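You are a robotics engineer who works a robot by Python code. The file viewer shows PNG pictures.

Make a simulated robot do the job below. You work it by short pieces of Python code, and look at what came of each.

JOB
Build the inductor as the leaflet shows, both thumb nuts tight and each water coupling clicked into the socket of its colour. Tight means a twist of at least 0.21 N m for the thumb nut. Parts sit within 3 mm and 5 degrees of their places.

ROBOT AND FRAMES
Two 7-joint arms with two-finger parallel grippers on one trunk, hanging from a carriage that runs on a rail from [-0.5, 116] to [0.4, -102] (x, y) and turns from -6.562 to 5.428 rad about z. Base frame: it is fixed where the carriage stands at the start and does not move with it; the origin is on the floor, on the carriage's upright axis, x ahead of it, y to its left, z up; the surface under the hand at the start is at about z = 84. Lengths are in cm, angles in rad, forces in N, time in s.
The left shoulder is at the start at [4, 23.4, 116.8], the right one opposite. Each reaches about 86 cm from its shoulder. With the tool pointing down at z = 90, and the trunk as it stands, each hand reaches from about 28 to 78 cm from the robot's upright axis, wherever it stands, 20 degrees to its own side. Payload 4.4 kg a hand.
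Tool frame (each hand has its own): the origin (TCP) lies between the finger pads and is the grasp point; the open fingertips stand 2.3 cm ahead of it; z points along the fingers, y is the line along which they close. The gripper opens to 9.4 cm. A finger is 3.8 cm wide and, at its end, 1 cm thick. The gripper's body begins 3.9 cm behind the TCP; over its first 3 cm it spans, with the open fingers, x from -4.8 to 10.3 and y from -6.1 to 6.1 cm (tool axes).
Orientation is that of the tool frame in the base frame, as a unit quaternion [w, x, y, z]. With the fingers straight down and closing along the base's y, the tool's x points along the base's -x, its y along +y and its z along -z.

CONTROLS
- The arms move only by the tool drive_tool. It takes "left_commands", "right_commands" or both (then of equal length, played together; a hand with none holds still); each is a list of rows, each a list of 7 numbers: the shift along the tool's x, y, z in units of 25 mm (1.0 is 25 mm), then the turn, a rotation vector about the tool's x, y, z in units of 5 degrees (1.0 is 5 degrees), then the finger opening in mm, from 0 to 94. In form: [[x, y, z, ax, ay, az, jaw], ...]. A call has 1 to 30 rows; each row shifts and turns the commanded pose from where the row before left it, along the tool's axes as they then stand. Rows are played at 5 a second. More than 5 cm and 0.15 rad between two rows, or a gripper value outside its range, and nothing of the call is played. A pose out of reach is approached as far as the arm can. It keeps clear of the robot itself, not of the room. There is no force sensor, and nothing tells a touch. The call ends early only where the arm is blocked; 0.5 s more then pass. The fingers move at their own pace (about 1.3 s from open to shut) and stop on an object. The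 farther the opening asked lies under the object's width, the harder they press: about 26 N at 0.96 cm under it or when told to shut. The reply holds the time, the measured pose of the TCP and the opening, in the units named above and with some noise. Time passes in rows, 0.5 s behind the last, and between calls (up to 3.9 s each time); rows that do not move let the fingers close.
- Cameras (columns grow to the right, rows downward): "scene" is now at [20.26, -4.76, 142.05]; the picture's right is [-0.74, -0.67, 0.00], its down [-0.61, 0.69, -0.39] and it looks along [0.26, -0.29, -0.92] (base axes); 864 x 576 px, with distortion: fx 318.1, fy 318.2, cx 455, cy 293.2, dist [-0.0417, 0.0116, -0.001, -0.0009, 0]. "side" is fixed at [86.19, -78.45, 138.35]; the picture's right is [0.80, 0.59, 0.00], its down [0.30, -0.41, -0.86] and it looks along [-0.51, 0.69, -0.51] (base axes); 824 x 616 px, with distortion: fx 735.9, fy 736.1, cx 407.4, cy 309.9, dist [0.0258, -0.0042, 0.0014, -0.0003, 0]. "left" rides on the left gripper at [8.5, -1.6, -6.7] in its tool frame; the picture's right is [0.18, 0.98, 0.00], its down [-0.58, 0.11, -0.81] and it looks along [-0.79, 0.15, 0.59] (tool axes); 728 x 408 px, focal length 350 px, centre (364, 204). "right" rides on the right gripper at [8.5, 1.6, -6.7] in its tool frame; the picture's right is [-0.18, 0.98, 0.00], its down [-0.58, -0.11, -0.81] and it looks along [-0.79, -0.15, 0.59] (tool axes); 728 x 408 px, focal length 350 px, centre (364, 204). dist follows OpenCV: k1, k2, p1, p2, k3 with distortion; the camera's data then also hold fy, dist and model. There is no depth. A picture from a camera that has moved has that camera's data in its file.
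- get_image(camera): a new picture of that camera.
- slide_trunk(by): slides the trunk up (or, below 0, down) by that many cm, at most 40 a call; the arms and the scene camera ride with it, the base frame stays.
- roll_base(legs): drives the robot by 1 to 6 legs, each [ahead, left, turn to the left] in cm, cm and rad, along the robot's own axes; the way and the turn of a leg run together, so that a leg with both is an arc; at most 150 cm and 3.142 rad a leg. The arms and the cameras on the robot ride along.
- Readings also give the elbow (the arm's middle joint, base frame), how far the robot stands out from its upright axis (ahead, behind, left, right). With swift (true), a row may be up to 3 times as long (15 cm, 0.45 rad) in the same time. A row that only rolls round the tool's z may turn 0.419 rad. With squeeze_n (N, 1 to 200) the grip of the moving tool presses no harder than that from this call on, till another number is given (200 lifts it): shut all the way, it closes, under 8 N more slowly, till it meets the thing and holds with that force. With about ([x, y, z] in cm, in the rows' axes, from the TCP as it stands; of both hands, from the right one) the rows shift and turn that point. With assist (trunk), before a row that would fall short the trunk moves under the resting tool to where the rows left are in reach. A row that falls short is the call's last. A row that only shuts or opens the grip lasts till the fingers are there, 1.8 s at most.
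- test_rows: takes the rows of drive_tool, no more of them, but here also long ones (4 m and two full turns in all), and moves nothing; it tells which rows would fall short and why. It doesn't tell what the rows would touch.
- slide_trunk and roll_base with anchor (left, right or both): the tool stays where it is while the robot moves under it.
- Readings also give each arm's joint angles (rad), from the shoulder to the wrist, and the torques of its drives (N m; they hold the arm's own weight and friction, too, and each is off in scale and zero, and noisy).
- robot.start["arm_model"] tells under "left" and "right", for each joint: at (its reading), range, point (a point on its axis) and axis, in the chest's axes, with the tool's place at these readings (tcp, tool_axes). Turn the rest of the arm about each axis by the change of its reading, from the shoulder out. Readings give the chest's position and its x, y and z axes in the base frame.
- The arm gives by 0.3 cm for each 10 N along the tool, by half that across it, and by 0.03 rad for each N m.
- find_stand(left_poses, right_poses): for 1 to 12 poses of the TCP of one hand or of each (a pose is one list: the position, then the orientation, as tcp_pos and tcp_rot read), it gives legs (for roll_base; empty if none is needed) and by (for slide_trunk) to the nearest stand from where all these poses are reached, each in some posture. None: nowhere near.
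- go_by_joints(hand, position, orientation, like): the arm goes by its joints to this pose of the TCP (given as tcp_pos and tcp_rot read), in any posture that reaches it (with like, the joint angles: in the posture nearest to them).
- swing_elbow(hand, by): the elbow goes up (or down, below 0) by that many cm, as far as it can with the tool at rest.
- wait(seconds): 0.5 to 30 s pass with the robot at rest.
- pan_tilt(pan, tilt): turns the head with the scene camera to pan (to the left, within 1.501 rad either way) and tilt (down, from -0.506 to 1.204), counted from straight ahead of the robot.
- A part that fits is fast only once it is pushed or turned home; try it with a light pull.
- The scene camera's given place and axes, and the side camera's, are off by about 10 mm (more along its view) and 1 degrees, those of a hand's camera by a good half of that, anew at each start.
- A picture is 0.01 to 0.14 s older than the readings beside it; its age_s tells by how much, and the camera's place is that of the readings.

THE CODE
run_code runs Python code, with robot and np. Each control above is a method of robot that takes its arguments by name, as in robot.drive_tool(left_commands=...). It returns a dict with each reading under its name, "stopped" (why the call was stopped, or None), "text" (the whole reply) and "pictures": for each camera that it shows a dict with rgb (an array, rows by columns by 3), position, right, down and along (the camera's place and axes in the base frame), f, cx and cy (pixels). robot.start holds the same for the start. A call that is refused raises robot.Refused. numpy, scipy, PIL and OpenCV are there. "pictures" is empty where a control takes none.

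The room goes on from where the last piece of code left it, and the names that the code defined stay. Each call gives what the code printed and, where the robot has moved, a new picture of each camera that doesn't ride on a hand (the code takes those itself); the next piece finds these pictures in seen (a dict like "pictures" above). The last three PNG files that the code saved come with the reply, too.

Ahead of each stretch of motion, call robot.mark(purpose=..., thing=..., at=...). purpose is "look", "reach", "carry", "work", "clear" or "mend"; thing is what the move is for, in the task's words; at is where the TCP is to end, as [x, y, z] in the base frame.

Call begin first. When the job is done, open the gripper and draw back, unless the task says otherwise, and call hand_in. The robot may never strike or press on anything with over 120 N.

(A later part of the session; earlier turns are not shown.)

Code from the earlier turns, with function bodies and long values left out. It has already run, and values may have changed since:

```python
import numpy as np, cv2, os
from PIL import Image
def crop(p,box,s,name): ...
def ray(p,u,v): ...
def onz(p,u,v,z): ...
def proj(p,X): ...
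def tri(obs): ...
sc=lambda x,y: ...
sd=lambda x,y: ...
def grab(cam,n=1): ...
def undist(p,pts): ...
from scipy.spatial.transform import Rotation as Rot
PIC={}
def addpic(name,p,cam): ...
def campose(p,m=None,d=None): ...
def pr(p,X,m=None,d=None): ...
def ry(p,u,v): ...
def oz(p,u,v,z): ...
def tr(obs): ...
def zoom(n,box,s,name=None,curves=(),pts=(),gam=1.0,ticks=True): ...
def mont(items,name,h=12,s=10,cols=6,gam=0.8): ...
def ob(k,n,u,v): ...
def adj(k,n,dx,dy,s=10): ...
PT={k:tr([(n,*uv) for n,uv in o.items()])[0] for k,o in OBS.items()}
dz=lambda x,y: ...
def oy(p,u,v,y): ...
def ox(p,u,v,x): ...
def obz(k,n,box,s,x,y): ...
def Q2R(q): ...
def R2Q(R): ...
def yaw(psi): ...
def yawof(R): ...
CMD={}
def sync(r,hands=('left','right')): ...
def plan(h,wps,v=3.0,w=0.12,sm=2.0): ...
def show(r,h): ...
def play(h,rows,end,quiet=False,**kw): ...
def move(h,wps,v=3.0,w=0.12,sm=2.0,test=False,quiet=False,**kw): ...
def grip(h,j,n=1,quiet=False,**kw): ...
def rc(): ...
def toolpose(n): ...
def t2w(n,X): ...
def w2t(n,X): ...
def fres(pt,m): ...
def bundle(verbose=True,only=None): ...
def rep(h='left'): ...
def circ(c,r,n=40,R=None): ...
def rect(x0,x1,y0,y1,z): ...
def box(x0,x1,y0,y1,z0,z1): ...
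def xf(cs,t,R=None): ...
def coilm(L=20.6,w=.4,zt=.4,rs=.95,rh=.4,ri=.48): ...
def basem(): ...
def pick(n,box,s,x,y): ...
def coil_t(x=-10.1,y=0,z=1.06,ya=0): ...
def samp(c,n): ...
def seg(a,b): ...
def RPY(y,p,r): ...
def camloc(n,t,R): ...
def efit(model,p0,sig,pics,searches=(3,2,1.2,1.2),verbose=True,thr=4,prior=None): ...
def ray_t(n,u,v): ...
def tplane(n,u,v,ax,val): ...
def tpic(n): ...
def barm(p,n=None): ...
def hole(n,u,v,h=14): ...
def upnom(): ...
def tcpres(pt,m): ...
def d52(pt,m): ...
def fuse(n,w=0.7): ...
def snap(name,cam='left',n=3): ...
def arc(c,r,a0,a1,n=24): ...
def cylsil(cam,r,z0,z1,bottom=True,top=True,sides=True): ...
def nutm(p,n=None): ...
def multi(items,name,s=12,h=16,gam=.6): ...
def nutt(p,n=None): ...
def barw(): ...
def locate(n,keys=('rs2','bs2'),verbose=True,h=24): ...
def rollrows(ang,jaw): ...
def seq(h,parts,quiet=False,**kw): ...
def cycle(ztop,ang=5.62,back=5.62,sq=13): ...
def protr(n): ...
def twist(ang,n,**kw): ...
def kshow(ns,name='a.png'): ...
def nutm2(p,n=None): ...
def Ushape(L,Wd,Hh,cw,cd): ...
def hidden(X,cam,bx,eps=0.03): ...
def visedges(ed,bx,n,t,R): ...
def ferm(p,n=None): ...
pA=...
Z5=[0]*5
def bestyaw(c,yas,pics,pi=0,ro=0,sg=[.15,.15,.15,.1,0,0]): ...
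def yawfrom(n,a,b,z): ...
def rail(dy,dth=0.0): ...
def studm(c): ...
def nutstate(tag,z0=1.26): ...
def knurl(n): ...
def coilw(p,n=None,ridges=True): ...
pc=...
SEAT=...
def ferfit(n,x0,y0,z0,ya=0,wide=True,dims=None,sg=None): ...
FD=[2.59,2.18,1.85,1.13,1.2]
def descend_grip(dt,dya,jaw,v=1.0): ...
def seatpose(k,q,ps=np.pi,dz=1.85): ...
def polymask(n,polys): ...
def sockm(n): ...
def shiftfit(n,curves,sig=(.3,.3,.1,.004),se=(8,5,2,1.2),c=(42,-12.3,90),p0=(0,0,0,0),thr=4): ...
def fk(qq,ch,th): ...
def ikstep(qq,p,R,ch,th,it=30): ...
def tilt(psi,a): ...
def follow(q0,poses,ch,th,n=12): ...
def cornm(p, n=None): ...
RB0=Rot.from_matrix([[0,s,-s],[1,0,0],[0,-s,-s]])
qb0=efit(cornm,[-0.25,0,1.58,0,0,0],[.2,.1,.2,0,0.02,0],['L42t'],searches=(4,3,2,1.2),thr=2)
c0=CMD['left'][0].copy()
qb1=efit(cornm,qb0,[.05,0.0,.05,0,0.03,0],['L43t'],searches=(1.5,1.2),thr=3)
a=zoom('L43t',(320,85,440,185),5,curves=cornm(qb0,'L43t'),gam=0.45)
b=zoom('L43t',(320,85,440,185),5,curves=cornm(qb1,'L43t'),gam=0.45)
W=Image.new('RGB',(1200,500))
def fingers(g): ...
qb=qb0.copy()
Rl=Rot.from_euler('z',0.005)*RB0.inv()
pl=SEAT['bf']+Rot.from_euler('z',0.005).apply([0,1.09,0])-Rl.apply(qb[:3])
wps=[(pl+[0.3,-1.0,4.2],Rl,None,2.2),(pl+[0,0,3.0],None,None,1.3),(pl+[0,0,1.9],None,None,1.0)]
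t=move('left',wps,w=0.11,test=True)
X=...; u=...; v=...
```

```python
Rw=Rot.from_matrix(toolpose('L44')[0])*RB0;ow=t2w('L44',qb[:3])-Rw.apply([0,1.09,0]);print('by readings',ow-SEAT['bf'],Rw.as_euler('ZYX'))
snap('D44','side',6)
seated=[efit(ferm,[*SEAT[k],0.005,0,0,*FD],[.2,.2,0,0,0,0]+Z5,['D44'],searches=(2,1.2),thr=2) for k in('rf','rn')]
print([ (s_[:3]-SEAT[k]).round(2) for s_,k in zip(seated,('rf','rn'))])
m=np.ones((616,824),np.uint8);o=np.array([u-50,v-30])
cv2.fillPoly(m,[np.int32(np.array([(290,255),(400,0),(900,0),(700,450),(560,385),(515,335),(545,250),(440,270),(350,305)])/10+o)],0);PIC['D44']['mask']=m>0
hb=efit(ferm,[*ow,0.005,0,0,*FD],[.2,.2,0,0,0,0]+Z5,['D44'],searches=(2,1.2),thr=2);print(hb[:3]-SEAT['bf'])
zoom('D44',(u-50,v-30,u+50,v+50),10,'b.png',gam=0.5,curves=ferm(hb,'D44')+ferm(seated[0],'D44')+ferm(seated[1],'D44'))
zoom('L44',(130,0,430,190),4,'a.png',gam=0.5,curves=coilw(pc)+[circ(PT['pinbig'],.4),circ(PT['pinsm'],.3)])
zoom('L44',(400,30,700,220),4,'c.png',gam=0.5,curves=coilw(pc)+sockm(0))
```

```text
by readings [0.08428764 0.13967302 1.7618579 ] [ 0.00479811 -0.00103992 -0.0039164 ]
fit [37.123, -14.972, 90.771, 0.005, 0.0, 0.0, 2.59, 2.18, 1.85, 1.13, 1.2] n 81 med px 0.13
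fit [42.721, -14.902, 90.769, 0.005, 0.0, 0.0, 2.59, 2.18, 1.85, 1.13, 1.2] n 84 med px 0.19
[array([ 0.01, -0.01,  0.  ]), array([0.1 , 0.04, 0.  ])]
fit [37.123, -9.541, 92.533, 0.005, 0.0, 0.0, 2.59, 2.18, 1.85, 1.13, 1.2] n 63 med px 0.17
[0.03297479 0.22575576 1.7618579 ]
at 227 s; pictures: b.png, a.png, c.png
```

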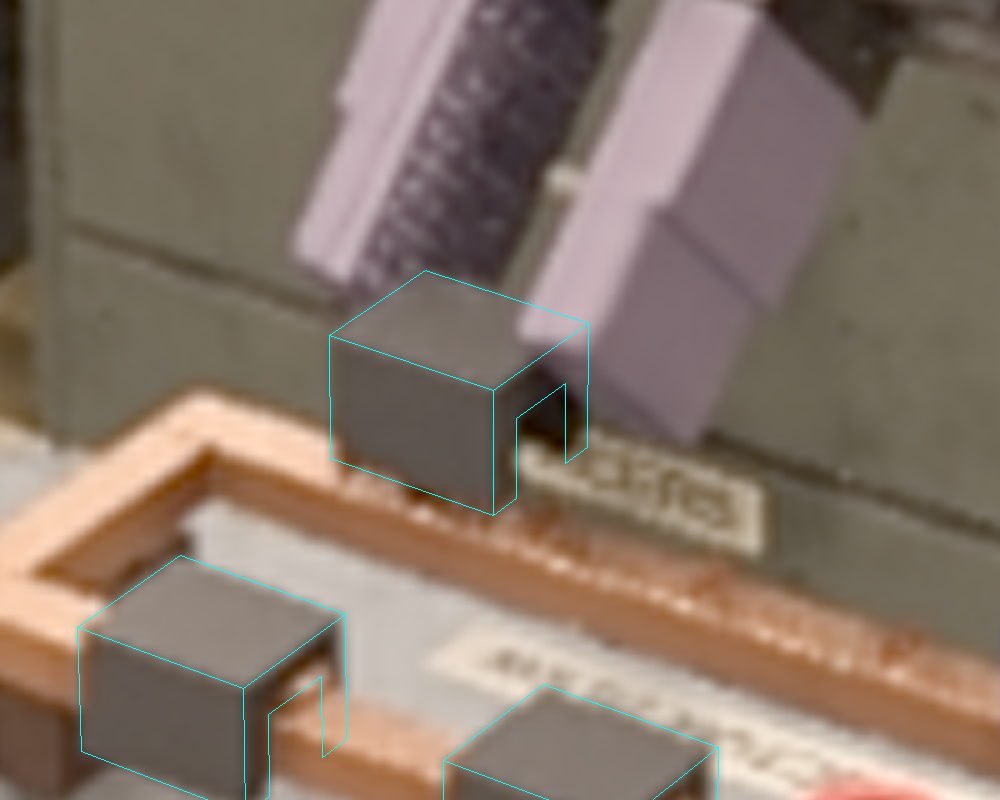

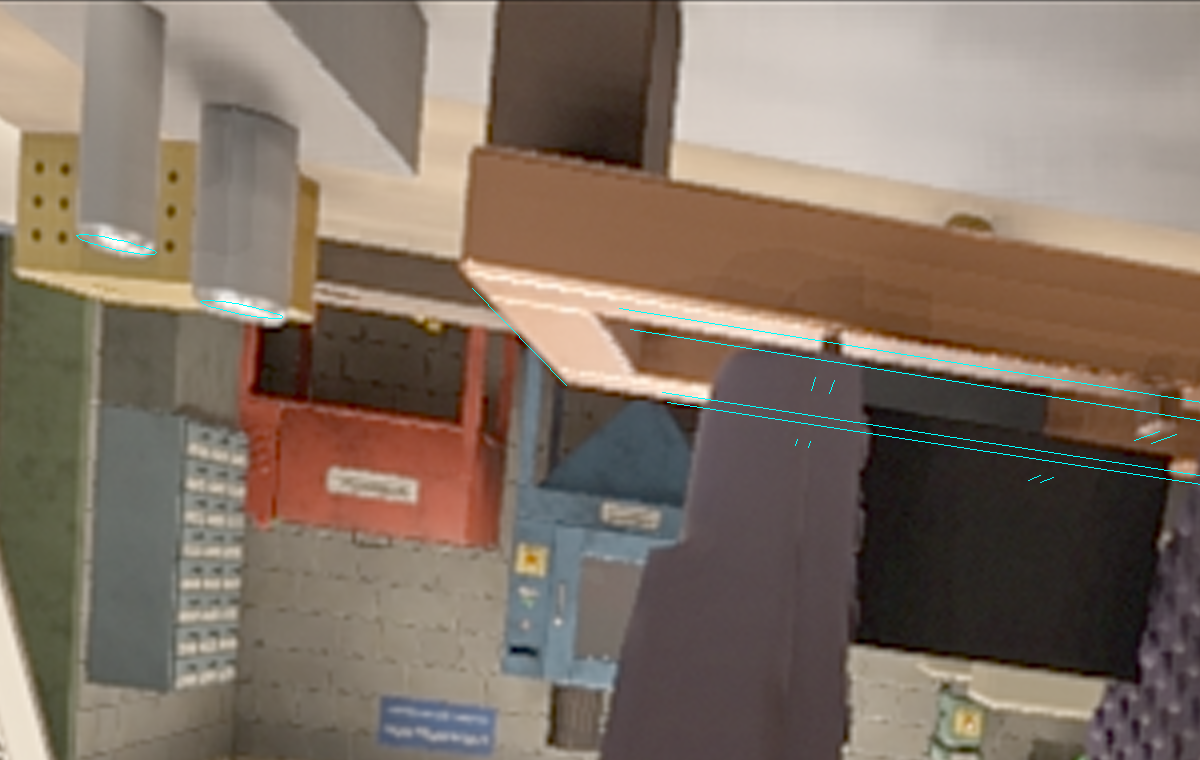

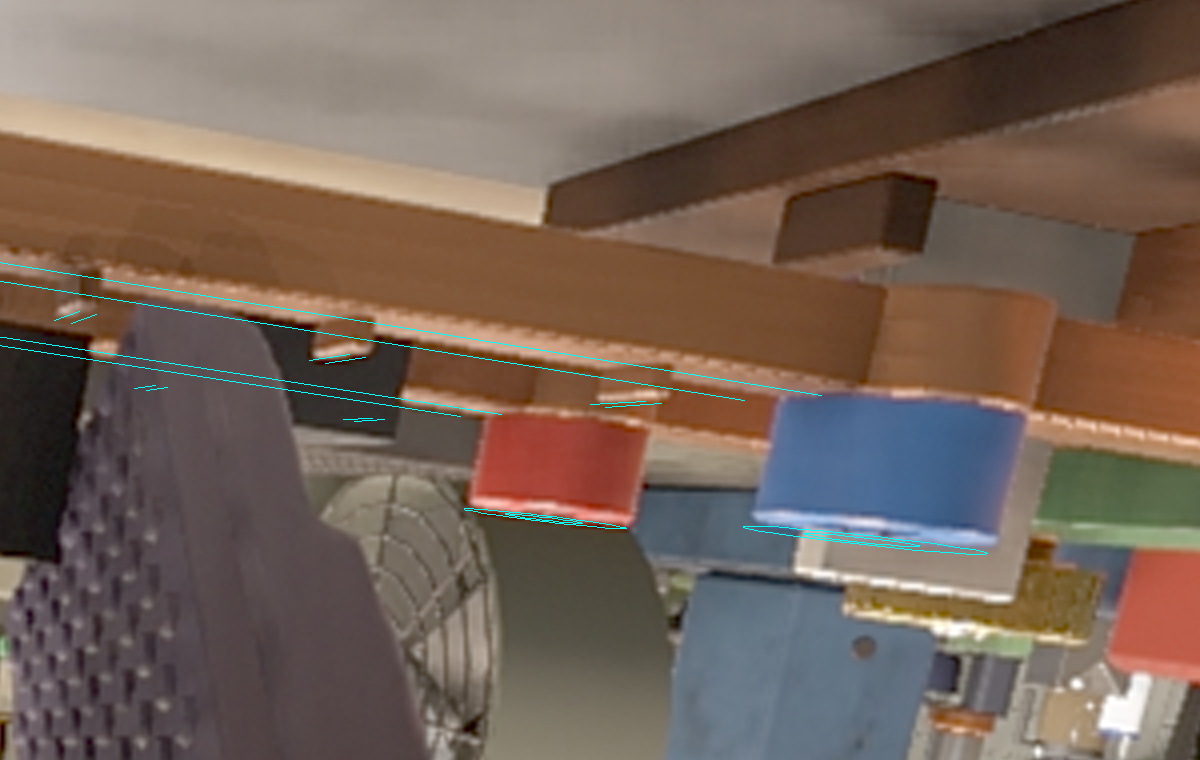

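```python
def sidem(p,n):
    c=np.array([37.1,-9.7,90]);R=Rot.from_rotvec(p[3:6]);cam=campose(PIC[n])[1];cs=[]
    for k,rr,h in(('rs2',p[6],.9),('bs2',p[6],.9),('pinbig',p[7],1.6),('pinsm',p[8],1.6)):
        cs+=xf(cylsil(cam-PT[k],rr,-h,-0.15,bottom=False,top=False),PT[k])
    Rc=RPY(pc[3],pc[4],0);L=pc[12];w=0.5
    cs+=xf([seg((-L,2.6+w,-.1),(-L,2.6+w,-.9)),seg((-L,2.6,0),(-L,-2.6,0)),seg((-L+.2,2.6+w,0),(-1.4,2.6+w,0))],pc[:3],Rc)
    for k in('rs2','bs2'):
        a=np.arctan2(*(cam-PT[k])[1::-1])+np.pi;cs.append(arc(PT[k],p[6]-.03,a-1.1,a+1.1))
    return [R.apply(cc-c)+c+p[:3] for cc in cs]
ps_=efit(sidem,[0,0.05,-0.08,0,0,0,1.0,.45,.3],[.3,.3,.3,.003,.003,.003,.03,.05,.05],['L44'],searches=(4,3,2,1.2),thr=3)
print('block rel seat',ow-ps_[:3]-SEAT['bf'])
zoom('L44',(130,0,430,190),4,'a.png',gam=0.5,curves=sidem(ps_,'L44')+xf(coilw(pc),ps_[:3]))
zoom('L44',(400,30,700,220),4,'c.png',gam=0.5,curves=sidem(ps_,'L44')+xf(coilw(pc),ps_[:3]))
hb2=efit(ferm,[*(ow-ps_[:3]),0.005,0,0,*FD],[.0,.2,0.0,0,0,0]+Z5,['D44'],searches=(2,1.2),thr=2);print(hb2[:3]-SEAT['bf'])
hb2=efit(ferm,[*(ow-ps_[:3]),0.005,0,0,*FD],[.0,.2,0.2,0,0,0]+Z5,['D44'],searches=(2,1.2),thr=2);print(hb2[:3]-SEAT['bf'])
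hb2=efit(ferm,[*(ow-ps_[:3]),0.005,0,0,*FD],[.2,.2,0.0,0,0,0]+Z5,['D44'],searches=(2,1.2),thr=2);print(hb2[:3]-SEAT['bf'])
```

```text
fit [-0.063, 0.004, -0.139, -0.015, 0.002, 0.01, 0.983, 0.475, 0.301] n 246 med px 0.23
block rel seat [0.14758134 0.135458   1.90106365]
fit [37.238, -9.72, 92.672, 0.005, 0.0, 0.0, 2.59, 2.18, 1.85, 1.13, 1.2] n 65 med px 0.2
[0.14758134 0.04670484 1.90106365]
fit [37.238, -9.702, 92.646, 0.005, 0.0, 0.0, 2.59, 2.18, 1.85, 1.13, 1.2] n 63 med px 0.18
[0.14758134 0.06435679 1.87497723]
fit [37.266, -9.741, 92.672, 0.005, 0.0, 0.0, 2.59, 2.18, 1.85, 1.13, 1.2] n 64 med px 0.18
[0.17582386 0.02556287 1.90106365]
at 227 s; pictures: a.png, c.png
```

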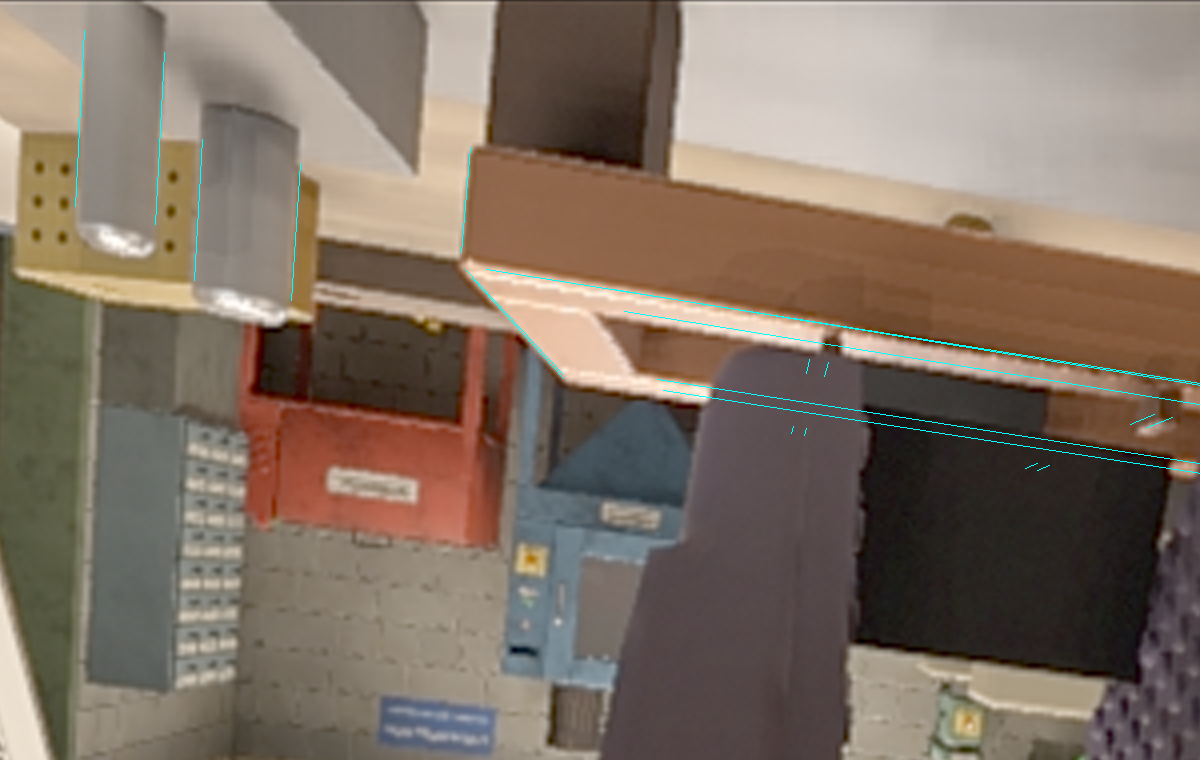

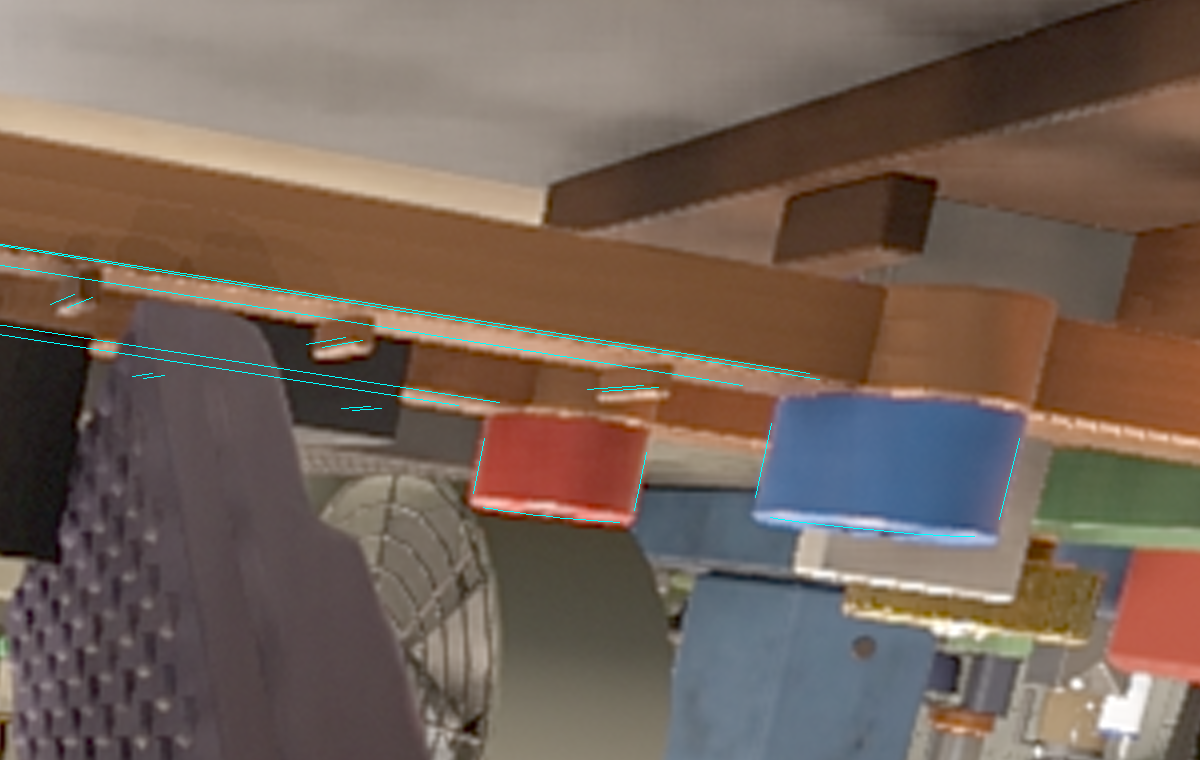

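```python
c0=CMD['left'][0].copy()
r=move('left',[(c0+[-0.11,-0.10,-0.35],None,None,0.5),(c0+[-0.11,-0.10,-1.0],None,None,0.4)],sm=1.2)
def checkB(n):
    global ps_
    snap('L'+n);snap('D'+n,'side',6)
    Rw=Rot.from_matrix(toolpose('L'+n)[0])*RB0;ow=t2w('L'+n,qb[:3])-Rw.apply([0,1.09,0]);print('by readings',ow-SEAT['bf'])
    ps_=efit(sidem,[*ps_[:3],0,0,0,*ps_[6:]],[.3,.3,.3,.003,.003,.003,0,0,0],['L'+n],searches=(4,3,2,1.2),thr=3)
    print('block rel seat',ow-ps_[:3]-SEAT['bf'])
    o2=ow-ps_[:3]
    zoom('L'+n,(280,60,480,200),5,'a.png',gam=0.45,curves=[t2w('L'+n,c) for c in cornm(qb,tpic('L'+n))])
    zoom('D'+n,(u-50,v-30,u+50,v+50),10,'b.png',gam=0.5,curves=ferm([*o2,0.005,0,0,*FD],'D'+n))
    return o2
o2=checkB('45')
```

```text
t=228.4 stop=None tcp=[36.92 -7.43 92.5 ] yaw=-1.5668 err=[-0.01  0.02 -0.06] rerr=[-0.0045 -0.001   0.    ] gap=2.53 q=[0.646, 1.297, -1.765, 2.339, -0.374, -0.62, 1.33] tq=[5.27, 9.31, 3.41, 5.32, -0.44, 0.07, 0.03] elbow=[52.98, 26.35, 122.0] chest=[0.01, -1.33, 132.72]
by readings [-0.10117736 -0.10451062  0.85632488]
fit [-0.148, -0.081, -0.052, -0.016, 0.001, 0.014, 0.983, 0.475, 0.301] n 255 med px 0.19
block rel seat [ 0.04642338 -0.02366061  0.90848438]
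at 228 s; pictures: scene, side, a.png, b.png
```

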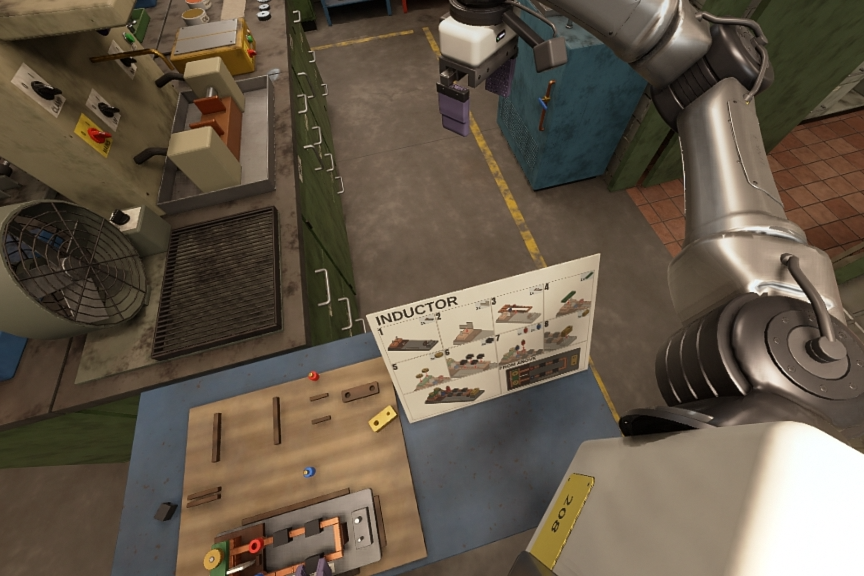

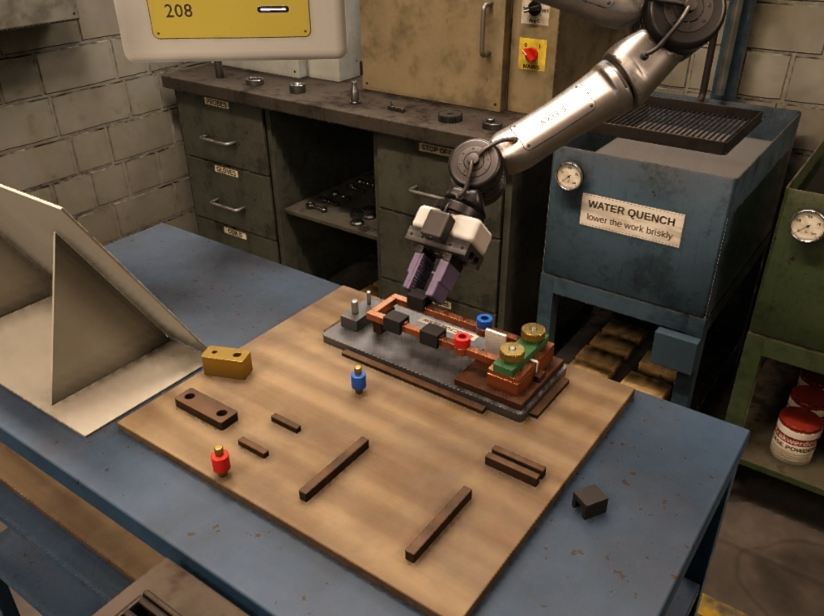

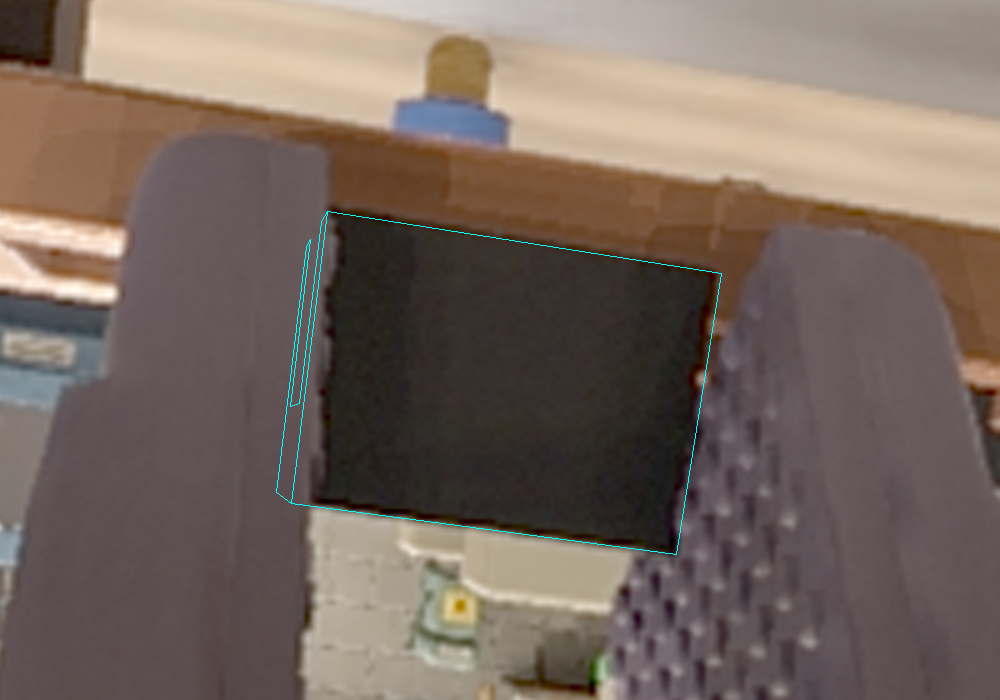

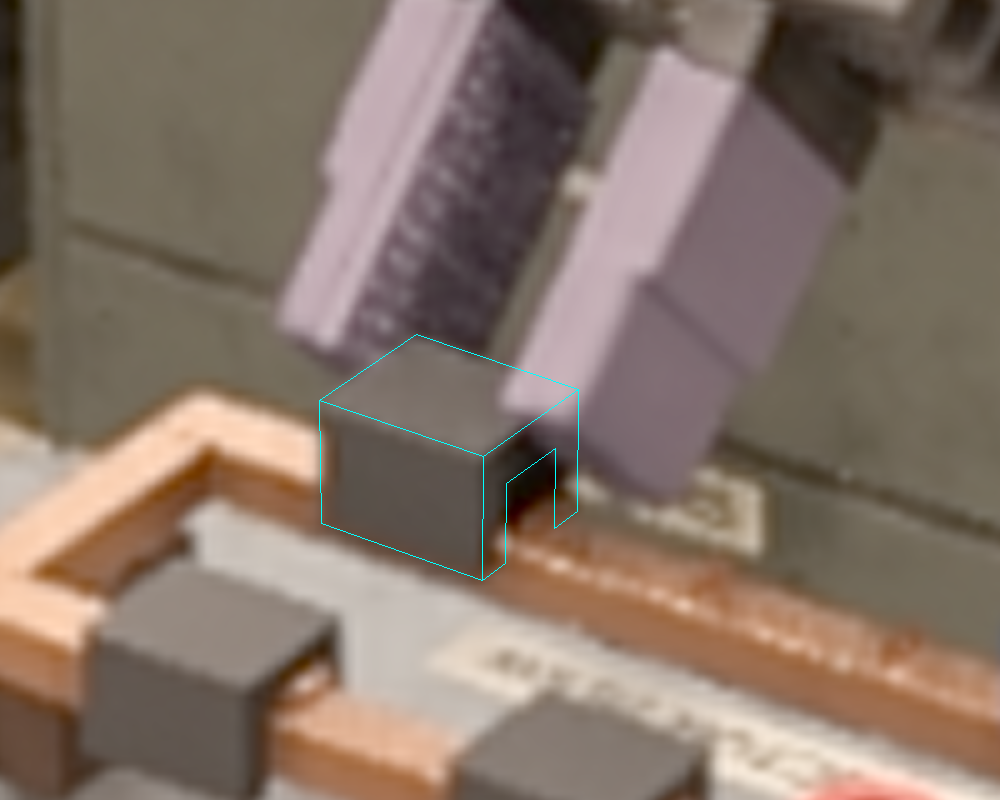

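```python
c0=CMD['left'][0].copy()
r=move('left',[(c0+[-0.02,0.01,-0.84],None,None,0.45)],sm=1.2)
o2=checkB('46')
```

```text
t=229.3 stop=None tcp=[36.97 -7.4  91.87] yaw=-1.5689 err=[0.06 0.04 0.15] rerr=[-0.0071  0.0005 -0.0037] gap=2.53 q=[0.628, 1.286, -1.758, 2.316, -0.398, -0.611, 1.347] tq=[5.23, 9.59, 2.89, 4.45, -0.17, 0.04, 0.04] elbow=[53.01, 26.12, 121.49] chest=[0.02, -1.34, 132.72]
by readings [-0.05365662 -0.07232942  0.20615838]
fit [-0.111, -0.05, 0.016, -0.018, -0.003, 0.014, 0.983, 0.475, 0.301] n 222 med px 0.26
block rel seat [ 0.05743889 -0.02211636  0.18977044]
at 229 s; pictures: scene, side, a.png, b.png
```

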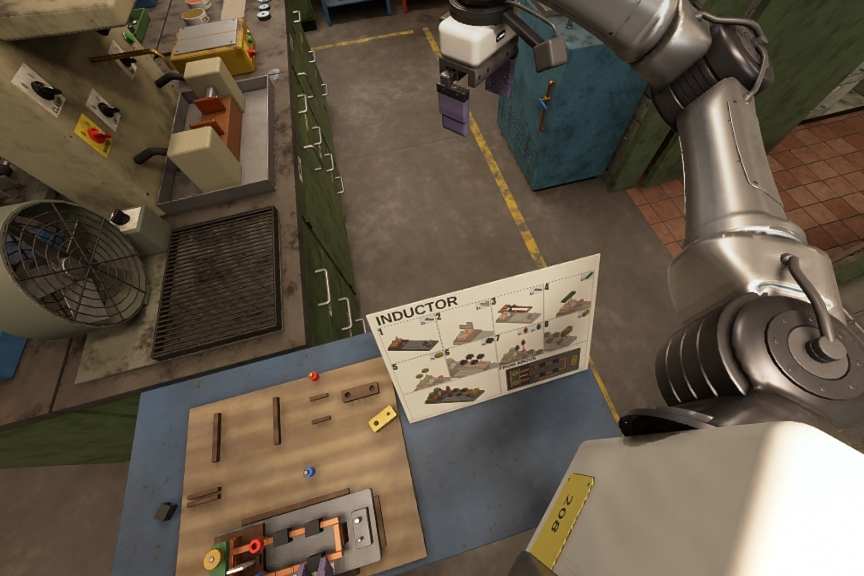

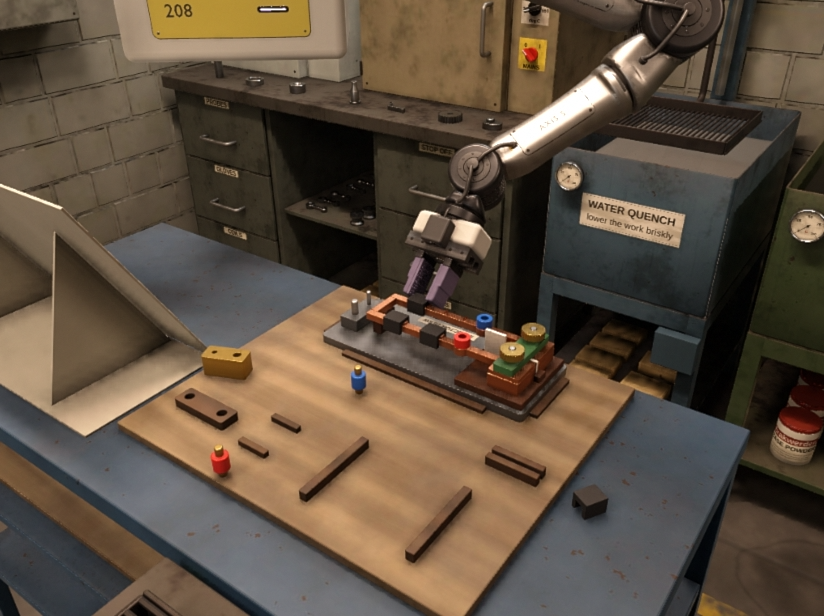

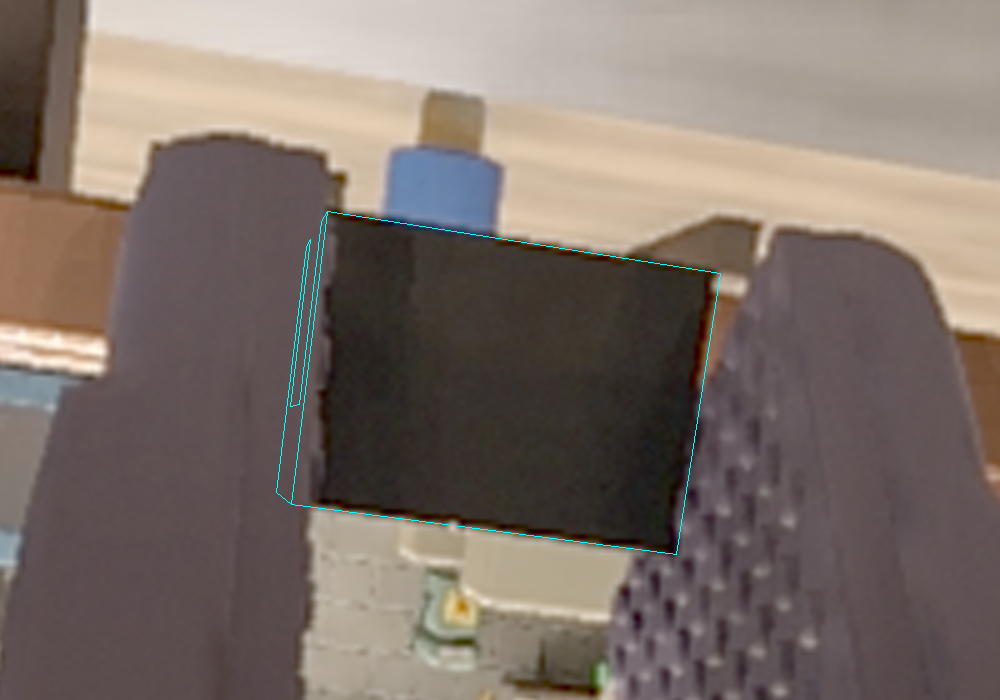

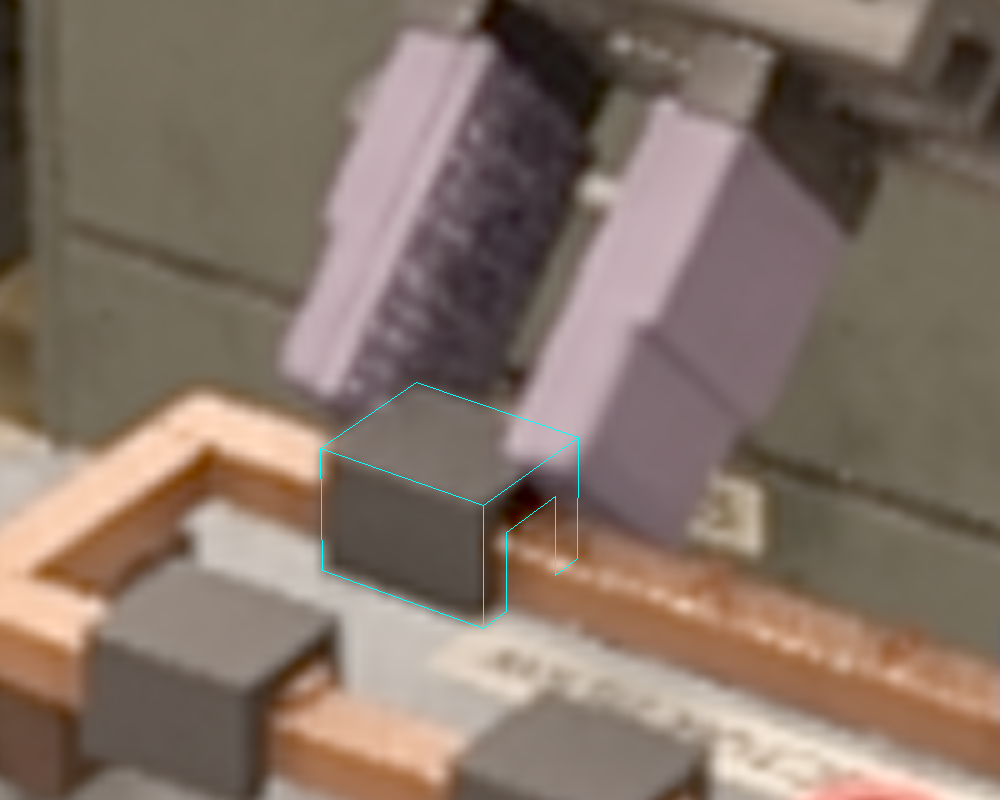

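```python
def ridgem(p):
    cs=[]
    for rr in pc[6:10]:cs+=box(rr-.08,rr+.08,2.6-.45,2.6+.45,0,0.286)
    cs=xf(cs,pc[:3],RPY(pc[3],pc[4],0));c=np.array([37.1,-9.7,90]);R=Rot.from_rotvec(p[3:6])
    return [R.apply(cc-c)+c+p[:3] for cc in cs]
p44=np.array([-0.063,0.004,-0.139,-0.015,0.002,0.01]);p45=np.array([-0.148,-0.081,-0.052,-0.016,0.001,0.014])
a=zoom('L44',(320,70,440,130),10,gam=0.5);b=zoom('L44',(320,70,440,130),10,gam=0.5,curves=ridgem(p44)+[t2w('L44',c) for c in cornm(qb)])
W=Image.new('RGB',(1200,1200));W.paste(a,(0,0));W.paste(b,(0,600));W.save('a.png')
a=zoom('L45',(400,100,450,150),10,gam=0.5);b=zoom('L45',(400,100,450,150),10,gam=0.5,curves=ridgem(p45)+[t2w('L45',c) for c in cornm(qb)])
c=zoom('L46',(400,100,450,150),10,gam=0.5);d=zoom('L46',(400,100,450,150),10,gam=0.5,curves=ridgem(ps_)+[t2w('L46',c) for c in cornm(qb)])
W=Image.new('RGB',(1000,1000));W.paste(a,(0,0));W.paste(b,(500,0));W.paste(c,(0,500));W.paste(d,(500,500));W.save('b.png')
hb=efit(ferm,[*o2,0.005,0,0,*FD],[.2,.02,0.2,0,0,0]+Z5,['D46'],searches=(2,1.2),thr=2);print(hb[:3]-SEAT['bf'])
hb=efit(ferm,[*o2,0.005,0,0,*FD],[.2,.02,0.2,0,0,0]+Z5,['D45'],searches=(6,4,2,1.2),thr=2);print(hb[:3]-SEAT['bf'])
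```

```text
fit [37.094, -9.788, 90.932, 0.005, 0.0, 0.0, 2.59, 2.18, 1.85, 1.13, 1.2] n 78 med px 0.19
[ 0.0033889  -0.02164916  0.16124482]
fit [37.074, -9.788, 91.622, 0.005, 0.0, 0.0, 2.59, 2.18, 1.85, 1.13, 1.2] n 67 med px 0.21
[-0.01637704 -0.02162648  0.85058725]
at 229 s; pictures: a.png, b.png
```

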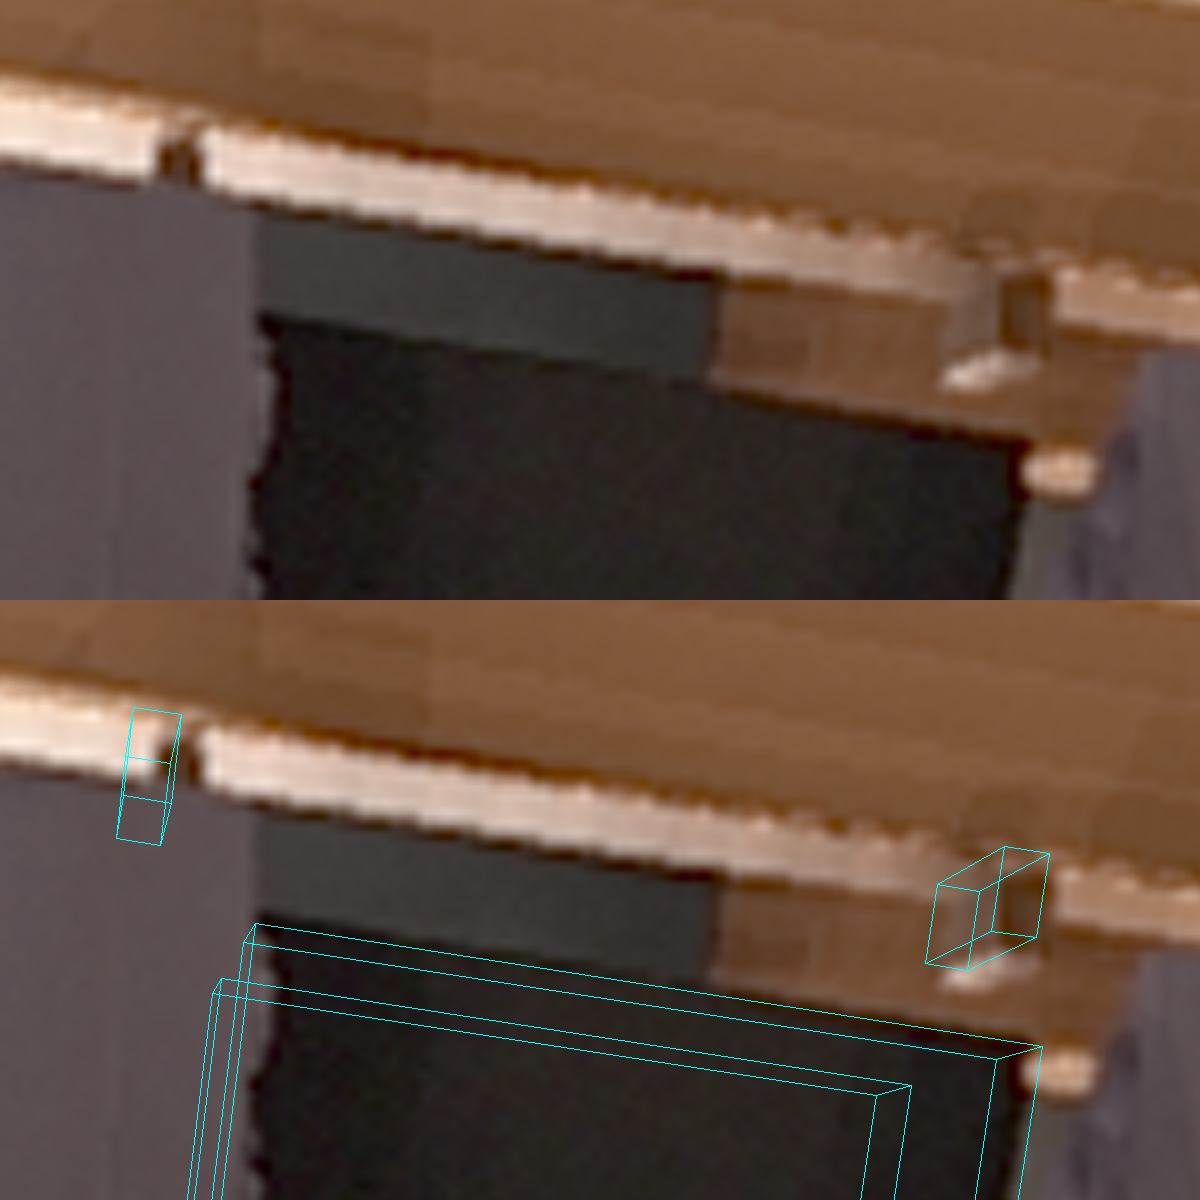

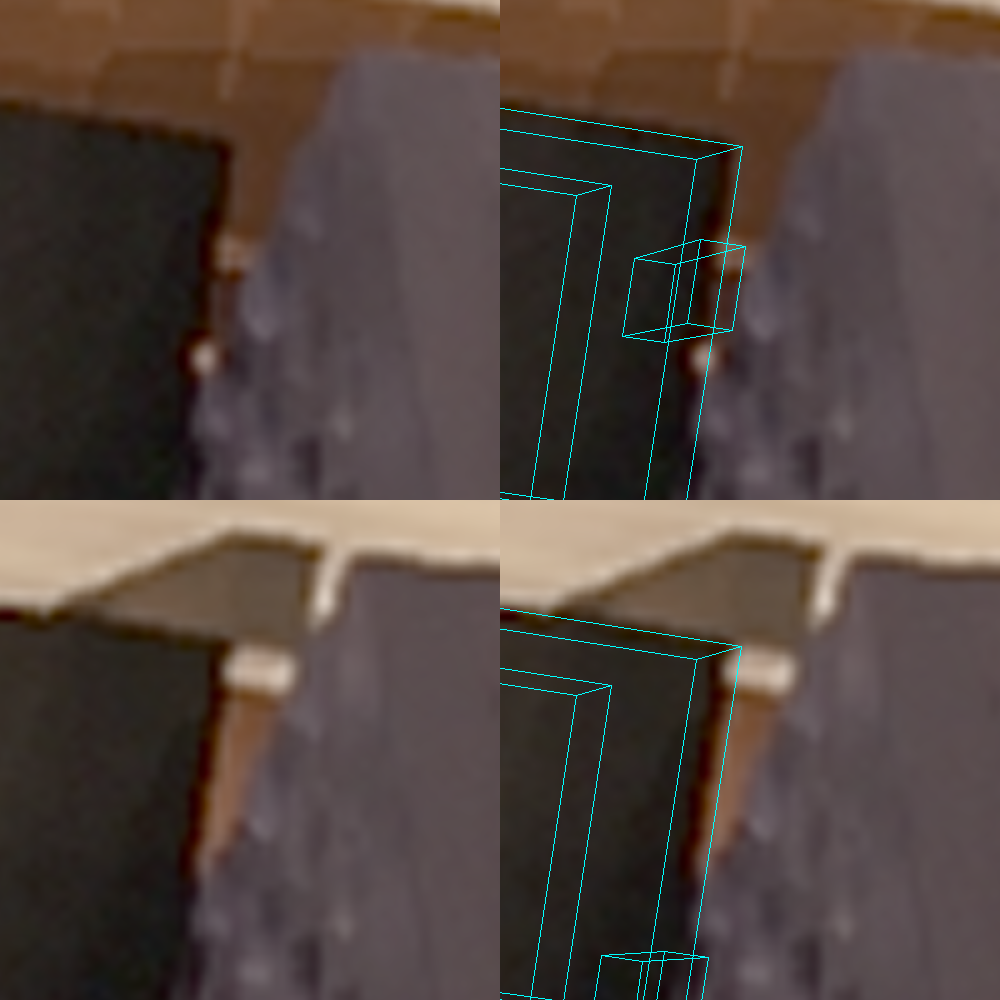

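```python
c0=CMD['left'][0].copy();Rc=CMD['left'][1]
robot.mark(purpose='clear',thing='third black U block on the blue leg',at=[37.2,-5.2,94.6])
r=seq('left',[('g',37,1)],quiet=True)
snap('L47');snap('D47','side',6)
hb=efit(ferm,[*SEAT['bf'],0.005,0,0,*FD],[.2,.02,0.2,0,0,0]+Z5,['D47'],searches=(2,1.2),thr=2);print(hb[:3]-SEAT['bf'])
zoom('D47',(u-50,v-30,u+50,v+50),10,'b.png',gam=0.5,curves=ferm([*SEAT['bf'],0.005,0,0,*FD],'D47'))
if abs(hb[2]-SEAT['bf'][2])<0.1:
    robot.mark(purpose='reach',thing='fourth black U block (ferrite)',at=(pA[:3]+[0,0,1.0]).round(1).tolist())
    hov=pA[:3]+[0,0,3.2]
    wps=[(c0+[0,1.5,2.6],None,37,1.6),(np.array([42,-6.5,97.2]),tilt(-np.pi/2-0.08,0.5),37,3.0),(np.array([57,-15,97.5]),tilt(-1.9,0.1),37,3.2),(hov+[-0.5,0.3,3.0],yaw(pA[3]-np.pi),37,3.2),(hov,None,37,1.8)]
    t=move('left',wps,w=0.14,test=True)
    if 'every row' in t['text']:
        r=move('left',wps,w=0.14)
        snap('L48');q=ferfit('L48',*w2t('L48',pA[:3]));print(t2w('L48',q[:3]),pA[:3])
        zoom('L48t',(200,30,560,300),3,'a.png',curves=ferm(q,'L48t'),gam=0.5)
```

```text
fit [37.06, -9.766, 90.79, 0.005, 0.0, 0.0, 2.59, 2.18, 1.85, 1.13, 1.2] n 83 med px 0.21
[-0.02969589  0.00072182  0.01875225]
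18 every row is in reach
t=234.2 stop=None tcp=[ 68.21 -24.63  89.07] yaw=-2.0899 err=[-0.04  0.11  0.08] rerr=[-0.0045 -0.0003  0.001 ] gap=3.74 q=[1.229, 0.681, -1.822, 0.963, 1.614, -1.031, -0.883] tq=[21.59, 4.42, 6.04, 0.25, 0.02, -0.07, -0.01] elbow=[55.26, 0.57, 121.87] chest=[-0.06, -1.25, 132.85]
fit [-0.165, -0.013, 3.295, 0.001, 0.019, 3.156, 2.59, 2.18, 1.85, 1.13, 1.2] n 311 med px 0.21
[ 68.13287847 -24.78572705  85.79083258] [ 68.24905393 -24.74154835  85.79415731]
at 234 s; pictures: scene, side, b.png, a.png
```

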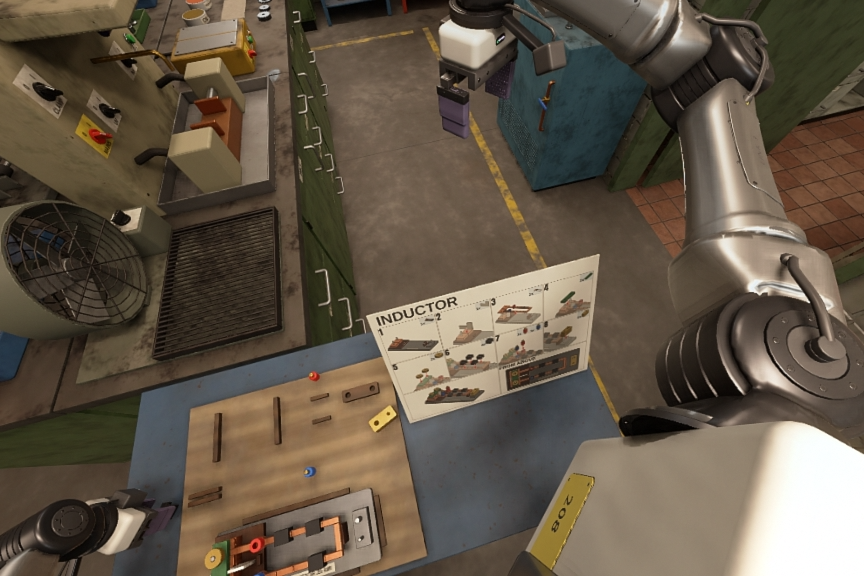

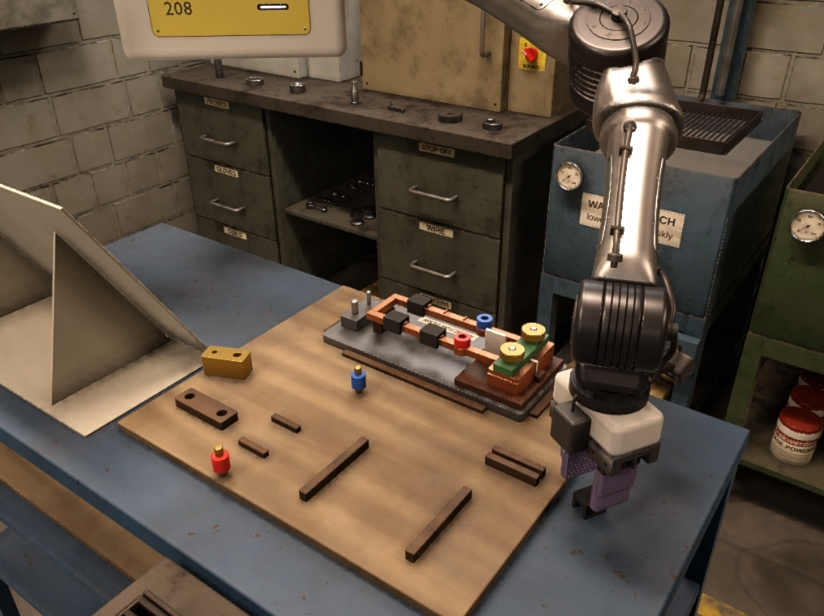

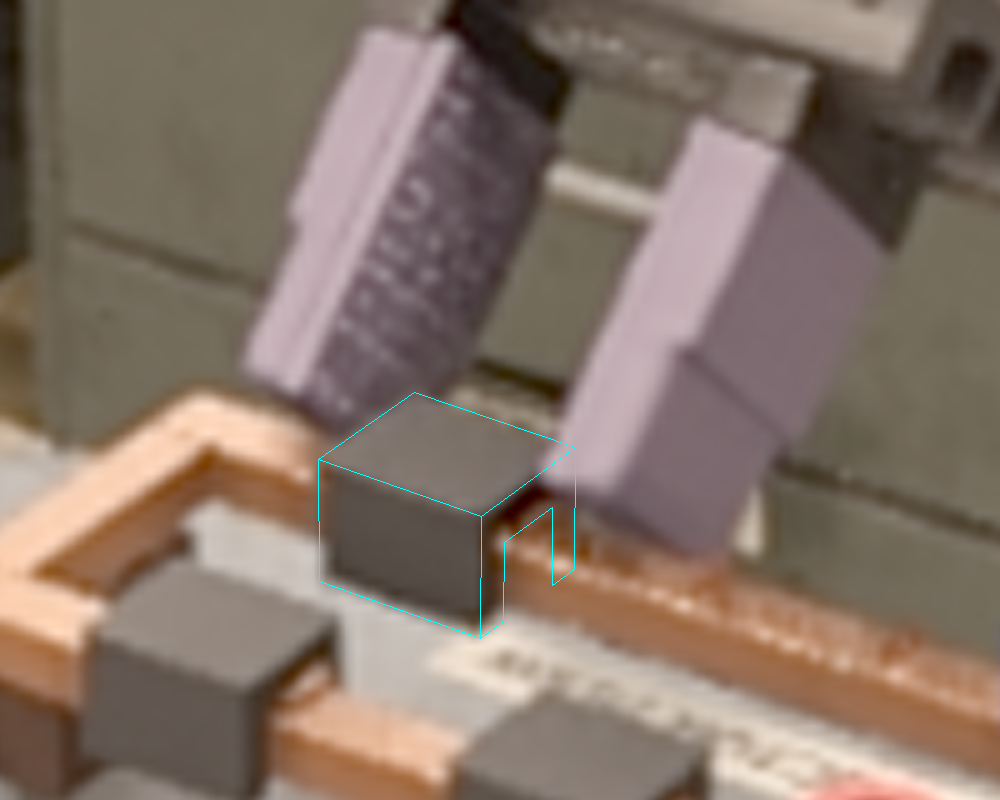

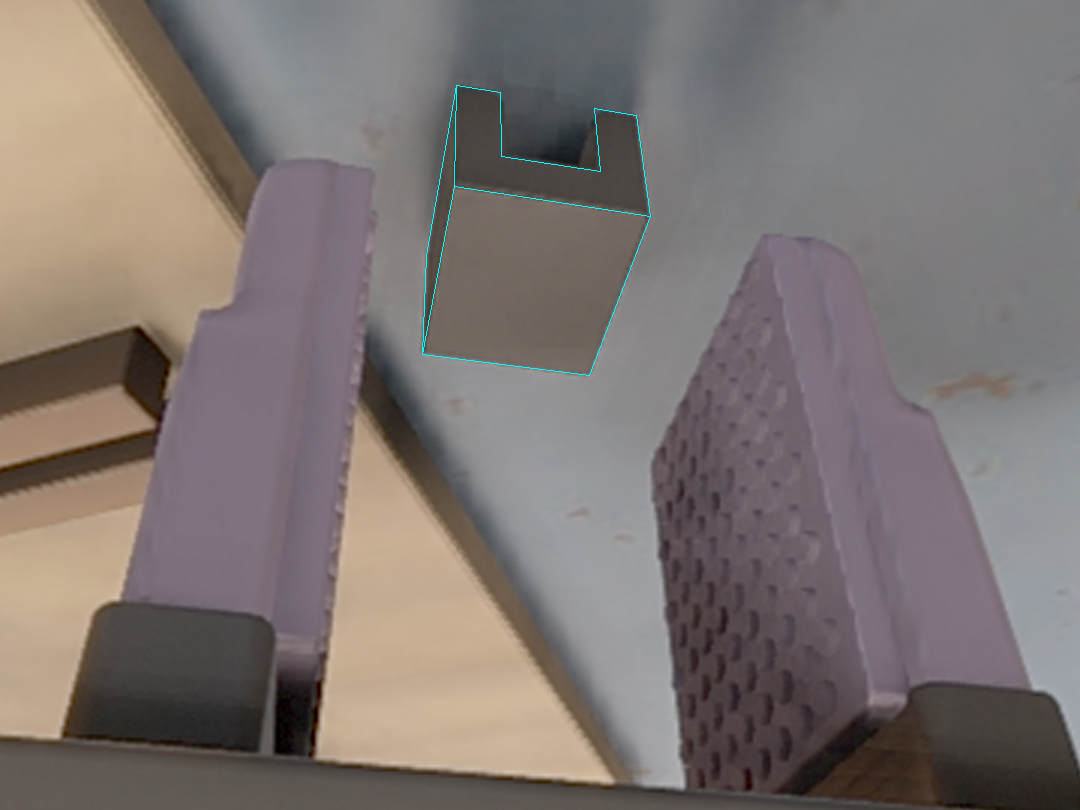

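```python
for uu,vv in[(78,0),(225,210),(365,410),(615,780)]:
    X=oz('L48',200+uu/3,30+vv/3,85.05);print(X.round(2),w2t('L48',X).round(2))
for uu,vv in[(115,0),(250,190),(368,360),(630,778)]:
    X=oz('L48',200+uu/3,30+vv/3,83.92);print(X.round(2))
for g in(3.7,3.2,3.0):print(g,t2w('L48',[[q[0]-1.86,q[1]-g/2-1.05,2.3+q[2]-1.0]]).round(2))
```

```text
[ 64.87 -20.41  85.05] [ 2.02 -5.02  4.01]
[ 64.94 -23.08  85.05] [-0.27 -3.64  4.03]
[ 65.02 -26.81  85.05] [-3.46 -1.71  4.05]
[ 65.15 -41.45  85.05] [-16.11   5.68   4.12]
[ 64.63 -20.95  83.92]
[ 64.78 -23.61  83.92]
[ 64.93 -26.91  83.92]
[ 64.99 -44.18  83.92]
3.7 [[ 64.69 -24.97  84.49]]
3.2 [[ 64.91 -25.09  84.49]]
3.0 [[ 65.   -25.14  84.49]]
at 234 s; pictures: none, as the robot has not moved
```

```python
c0=CMD['left'][0].copy();Rc=CMD['left'][1];dt=np.array([q[0]+0.6,q[1],q[2]-1.05])
rows,end=plan('left',[(c0+Rc.apply([dt[0],dt[1],0.8]),Rc*Rot.from_euler('z',q[3]),29,0.5),(c0+Rc.apply(dt),None,29,0.7)],sm=1.2)
rows+=[[0,0,0,0,0,0,29],[0,0,0,0,0,0,0]];end[2]=0
r=play('left',rows,end)
snap('L49');q=ferfit('L49',-0.6,0,1.05);print(t2w('L49',q[:3]))
zoom('L49t',(200,60,560,330),3,'a.png',curves=ferm(q,'L49t'),gam=0.5)
```

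```text
t=236.4 stop=None tcp=[ 68.54 -24.18  86.75] yaw=-2.0899 err=[0.09 0.18 0.  ] rerr=[-0.0017 -0.001   0.0024] gap=2.14 q=[1.18, 0.648, -1.806, 0.885, 1.62, -1.007, -0.927] tq=[21.5, 3.0, 5.17, -1.56, 0.02, -0.09, -0.14] elbow=[54.7, 0.1, 120.2] chest=[-0.05, -1.25, 132.85]
fit [-0.591, 0.002, 0.877, 0.096, 0.01, 3.248, 2.59, 2.18, 1.85, 1.13, 1.2] n 204 med px 0.33
[ 68.25723082 -24.70198973  85.87899938]
at 236 s; pictures: scene, side, a.png
```

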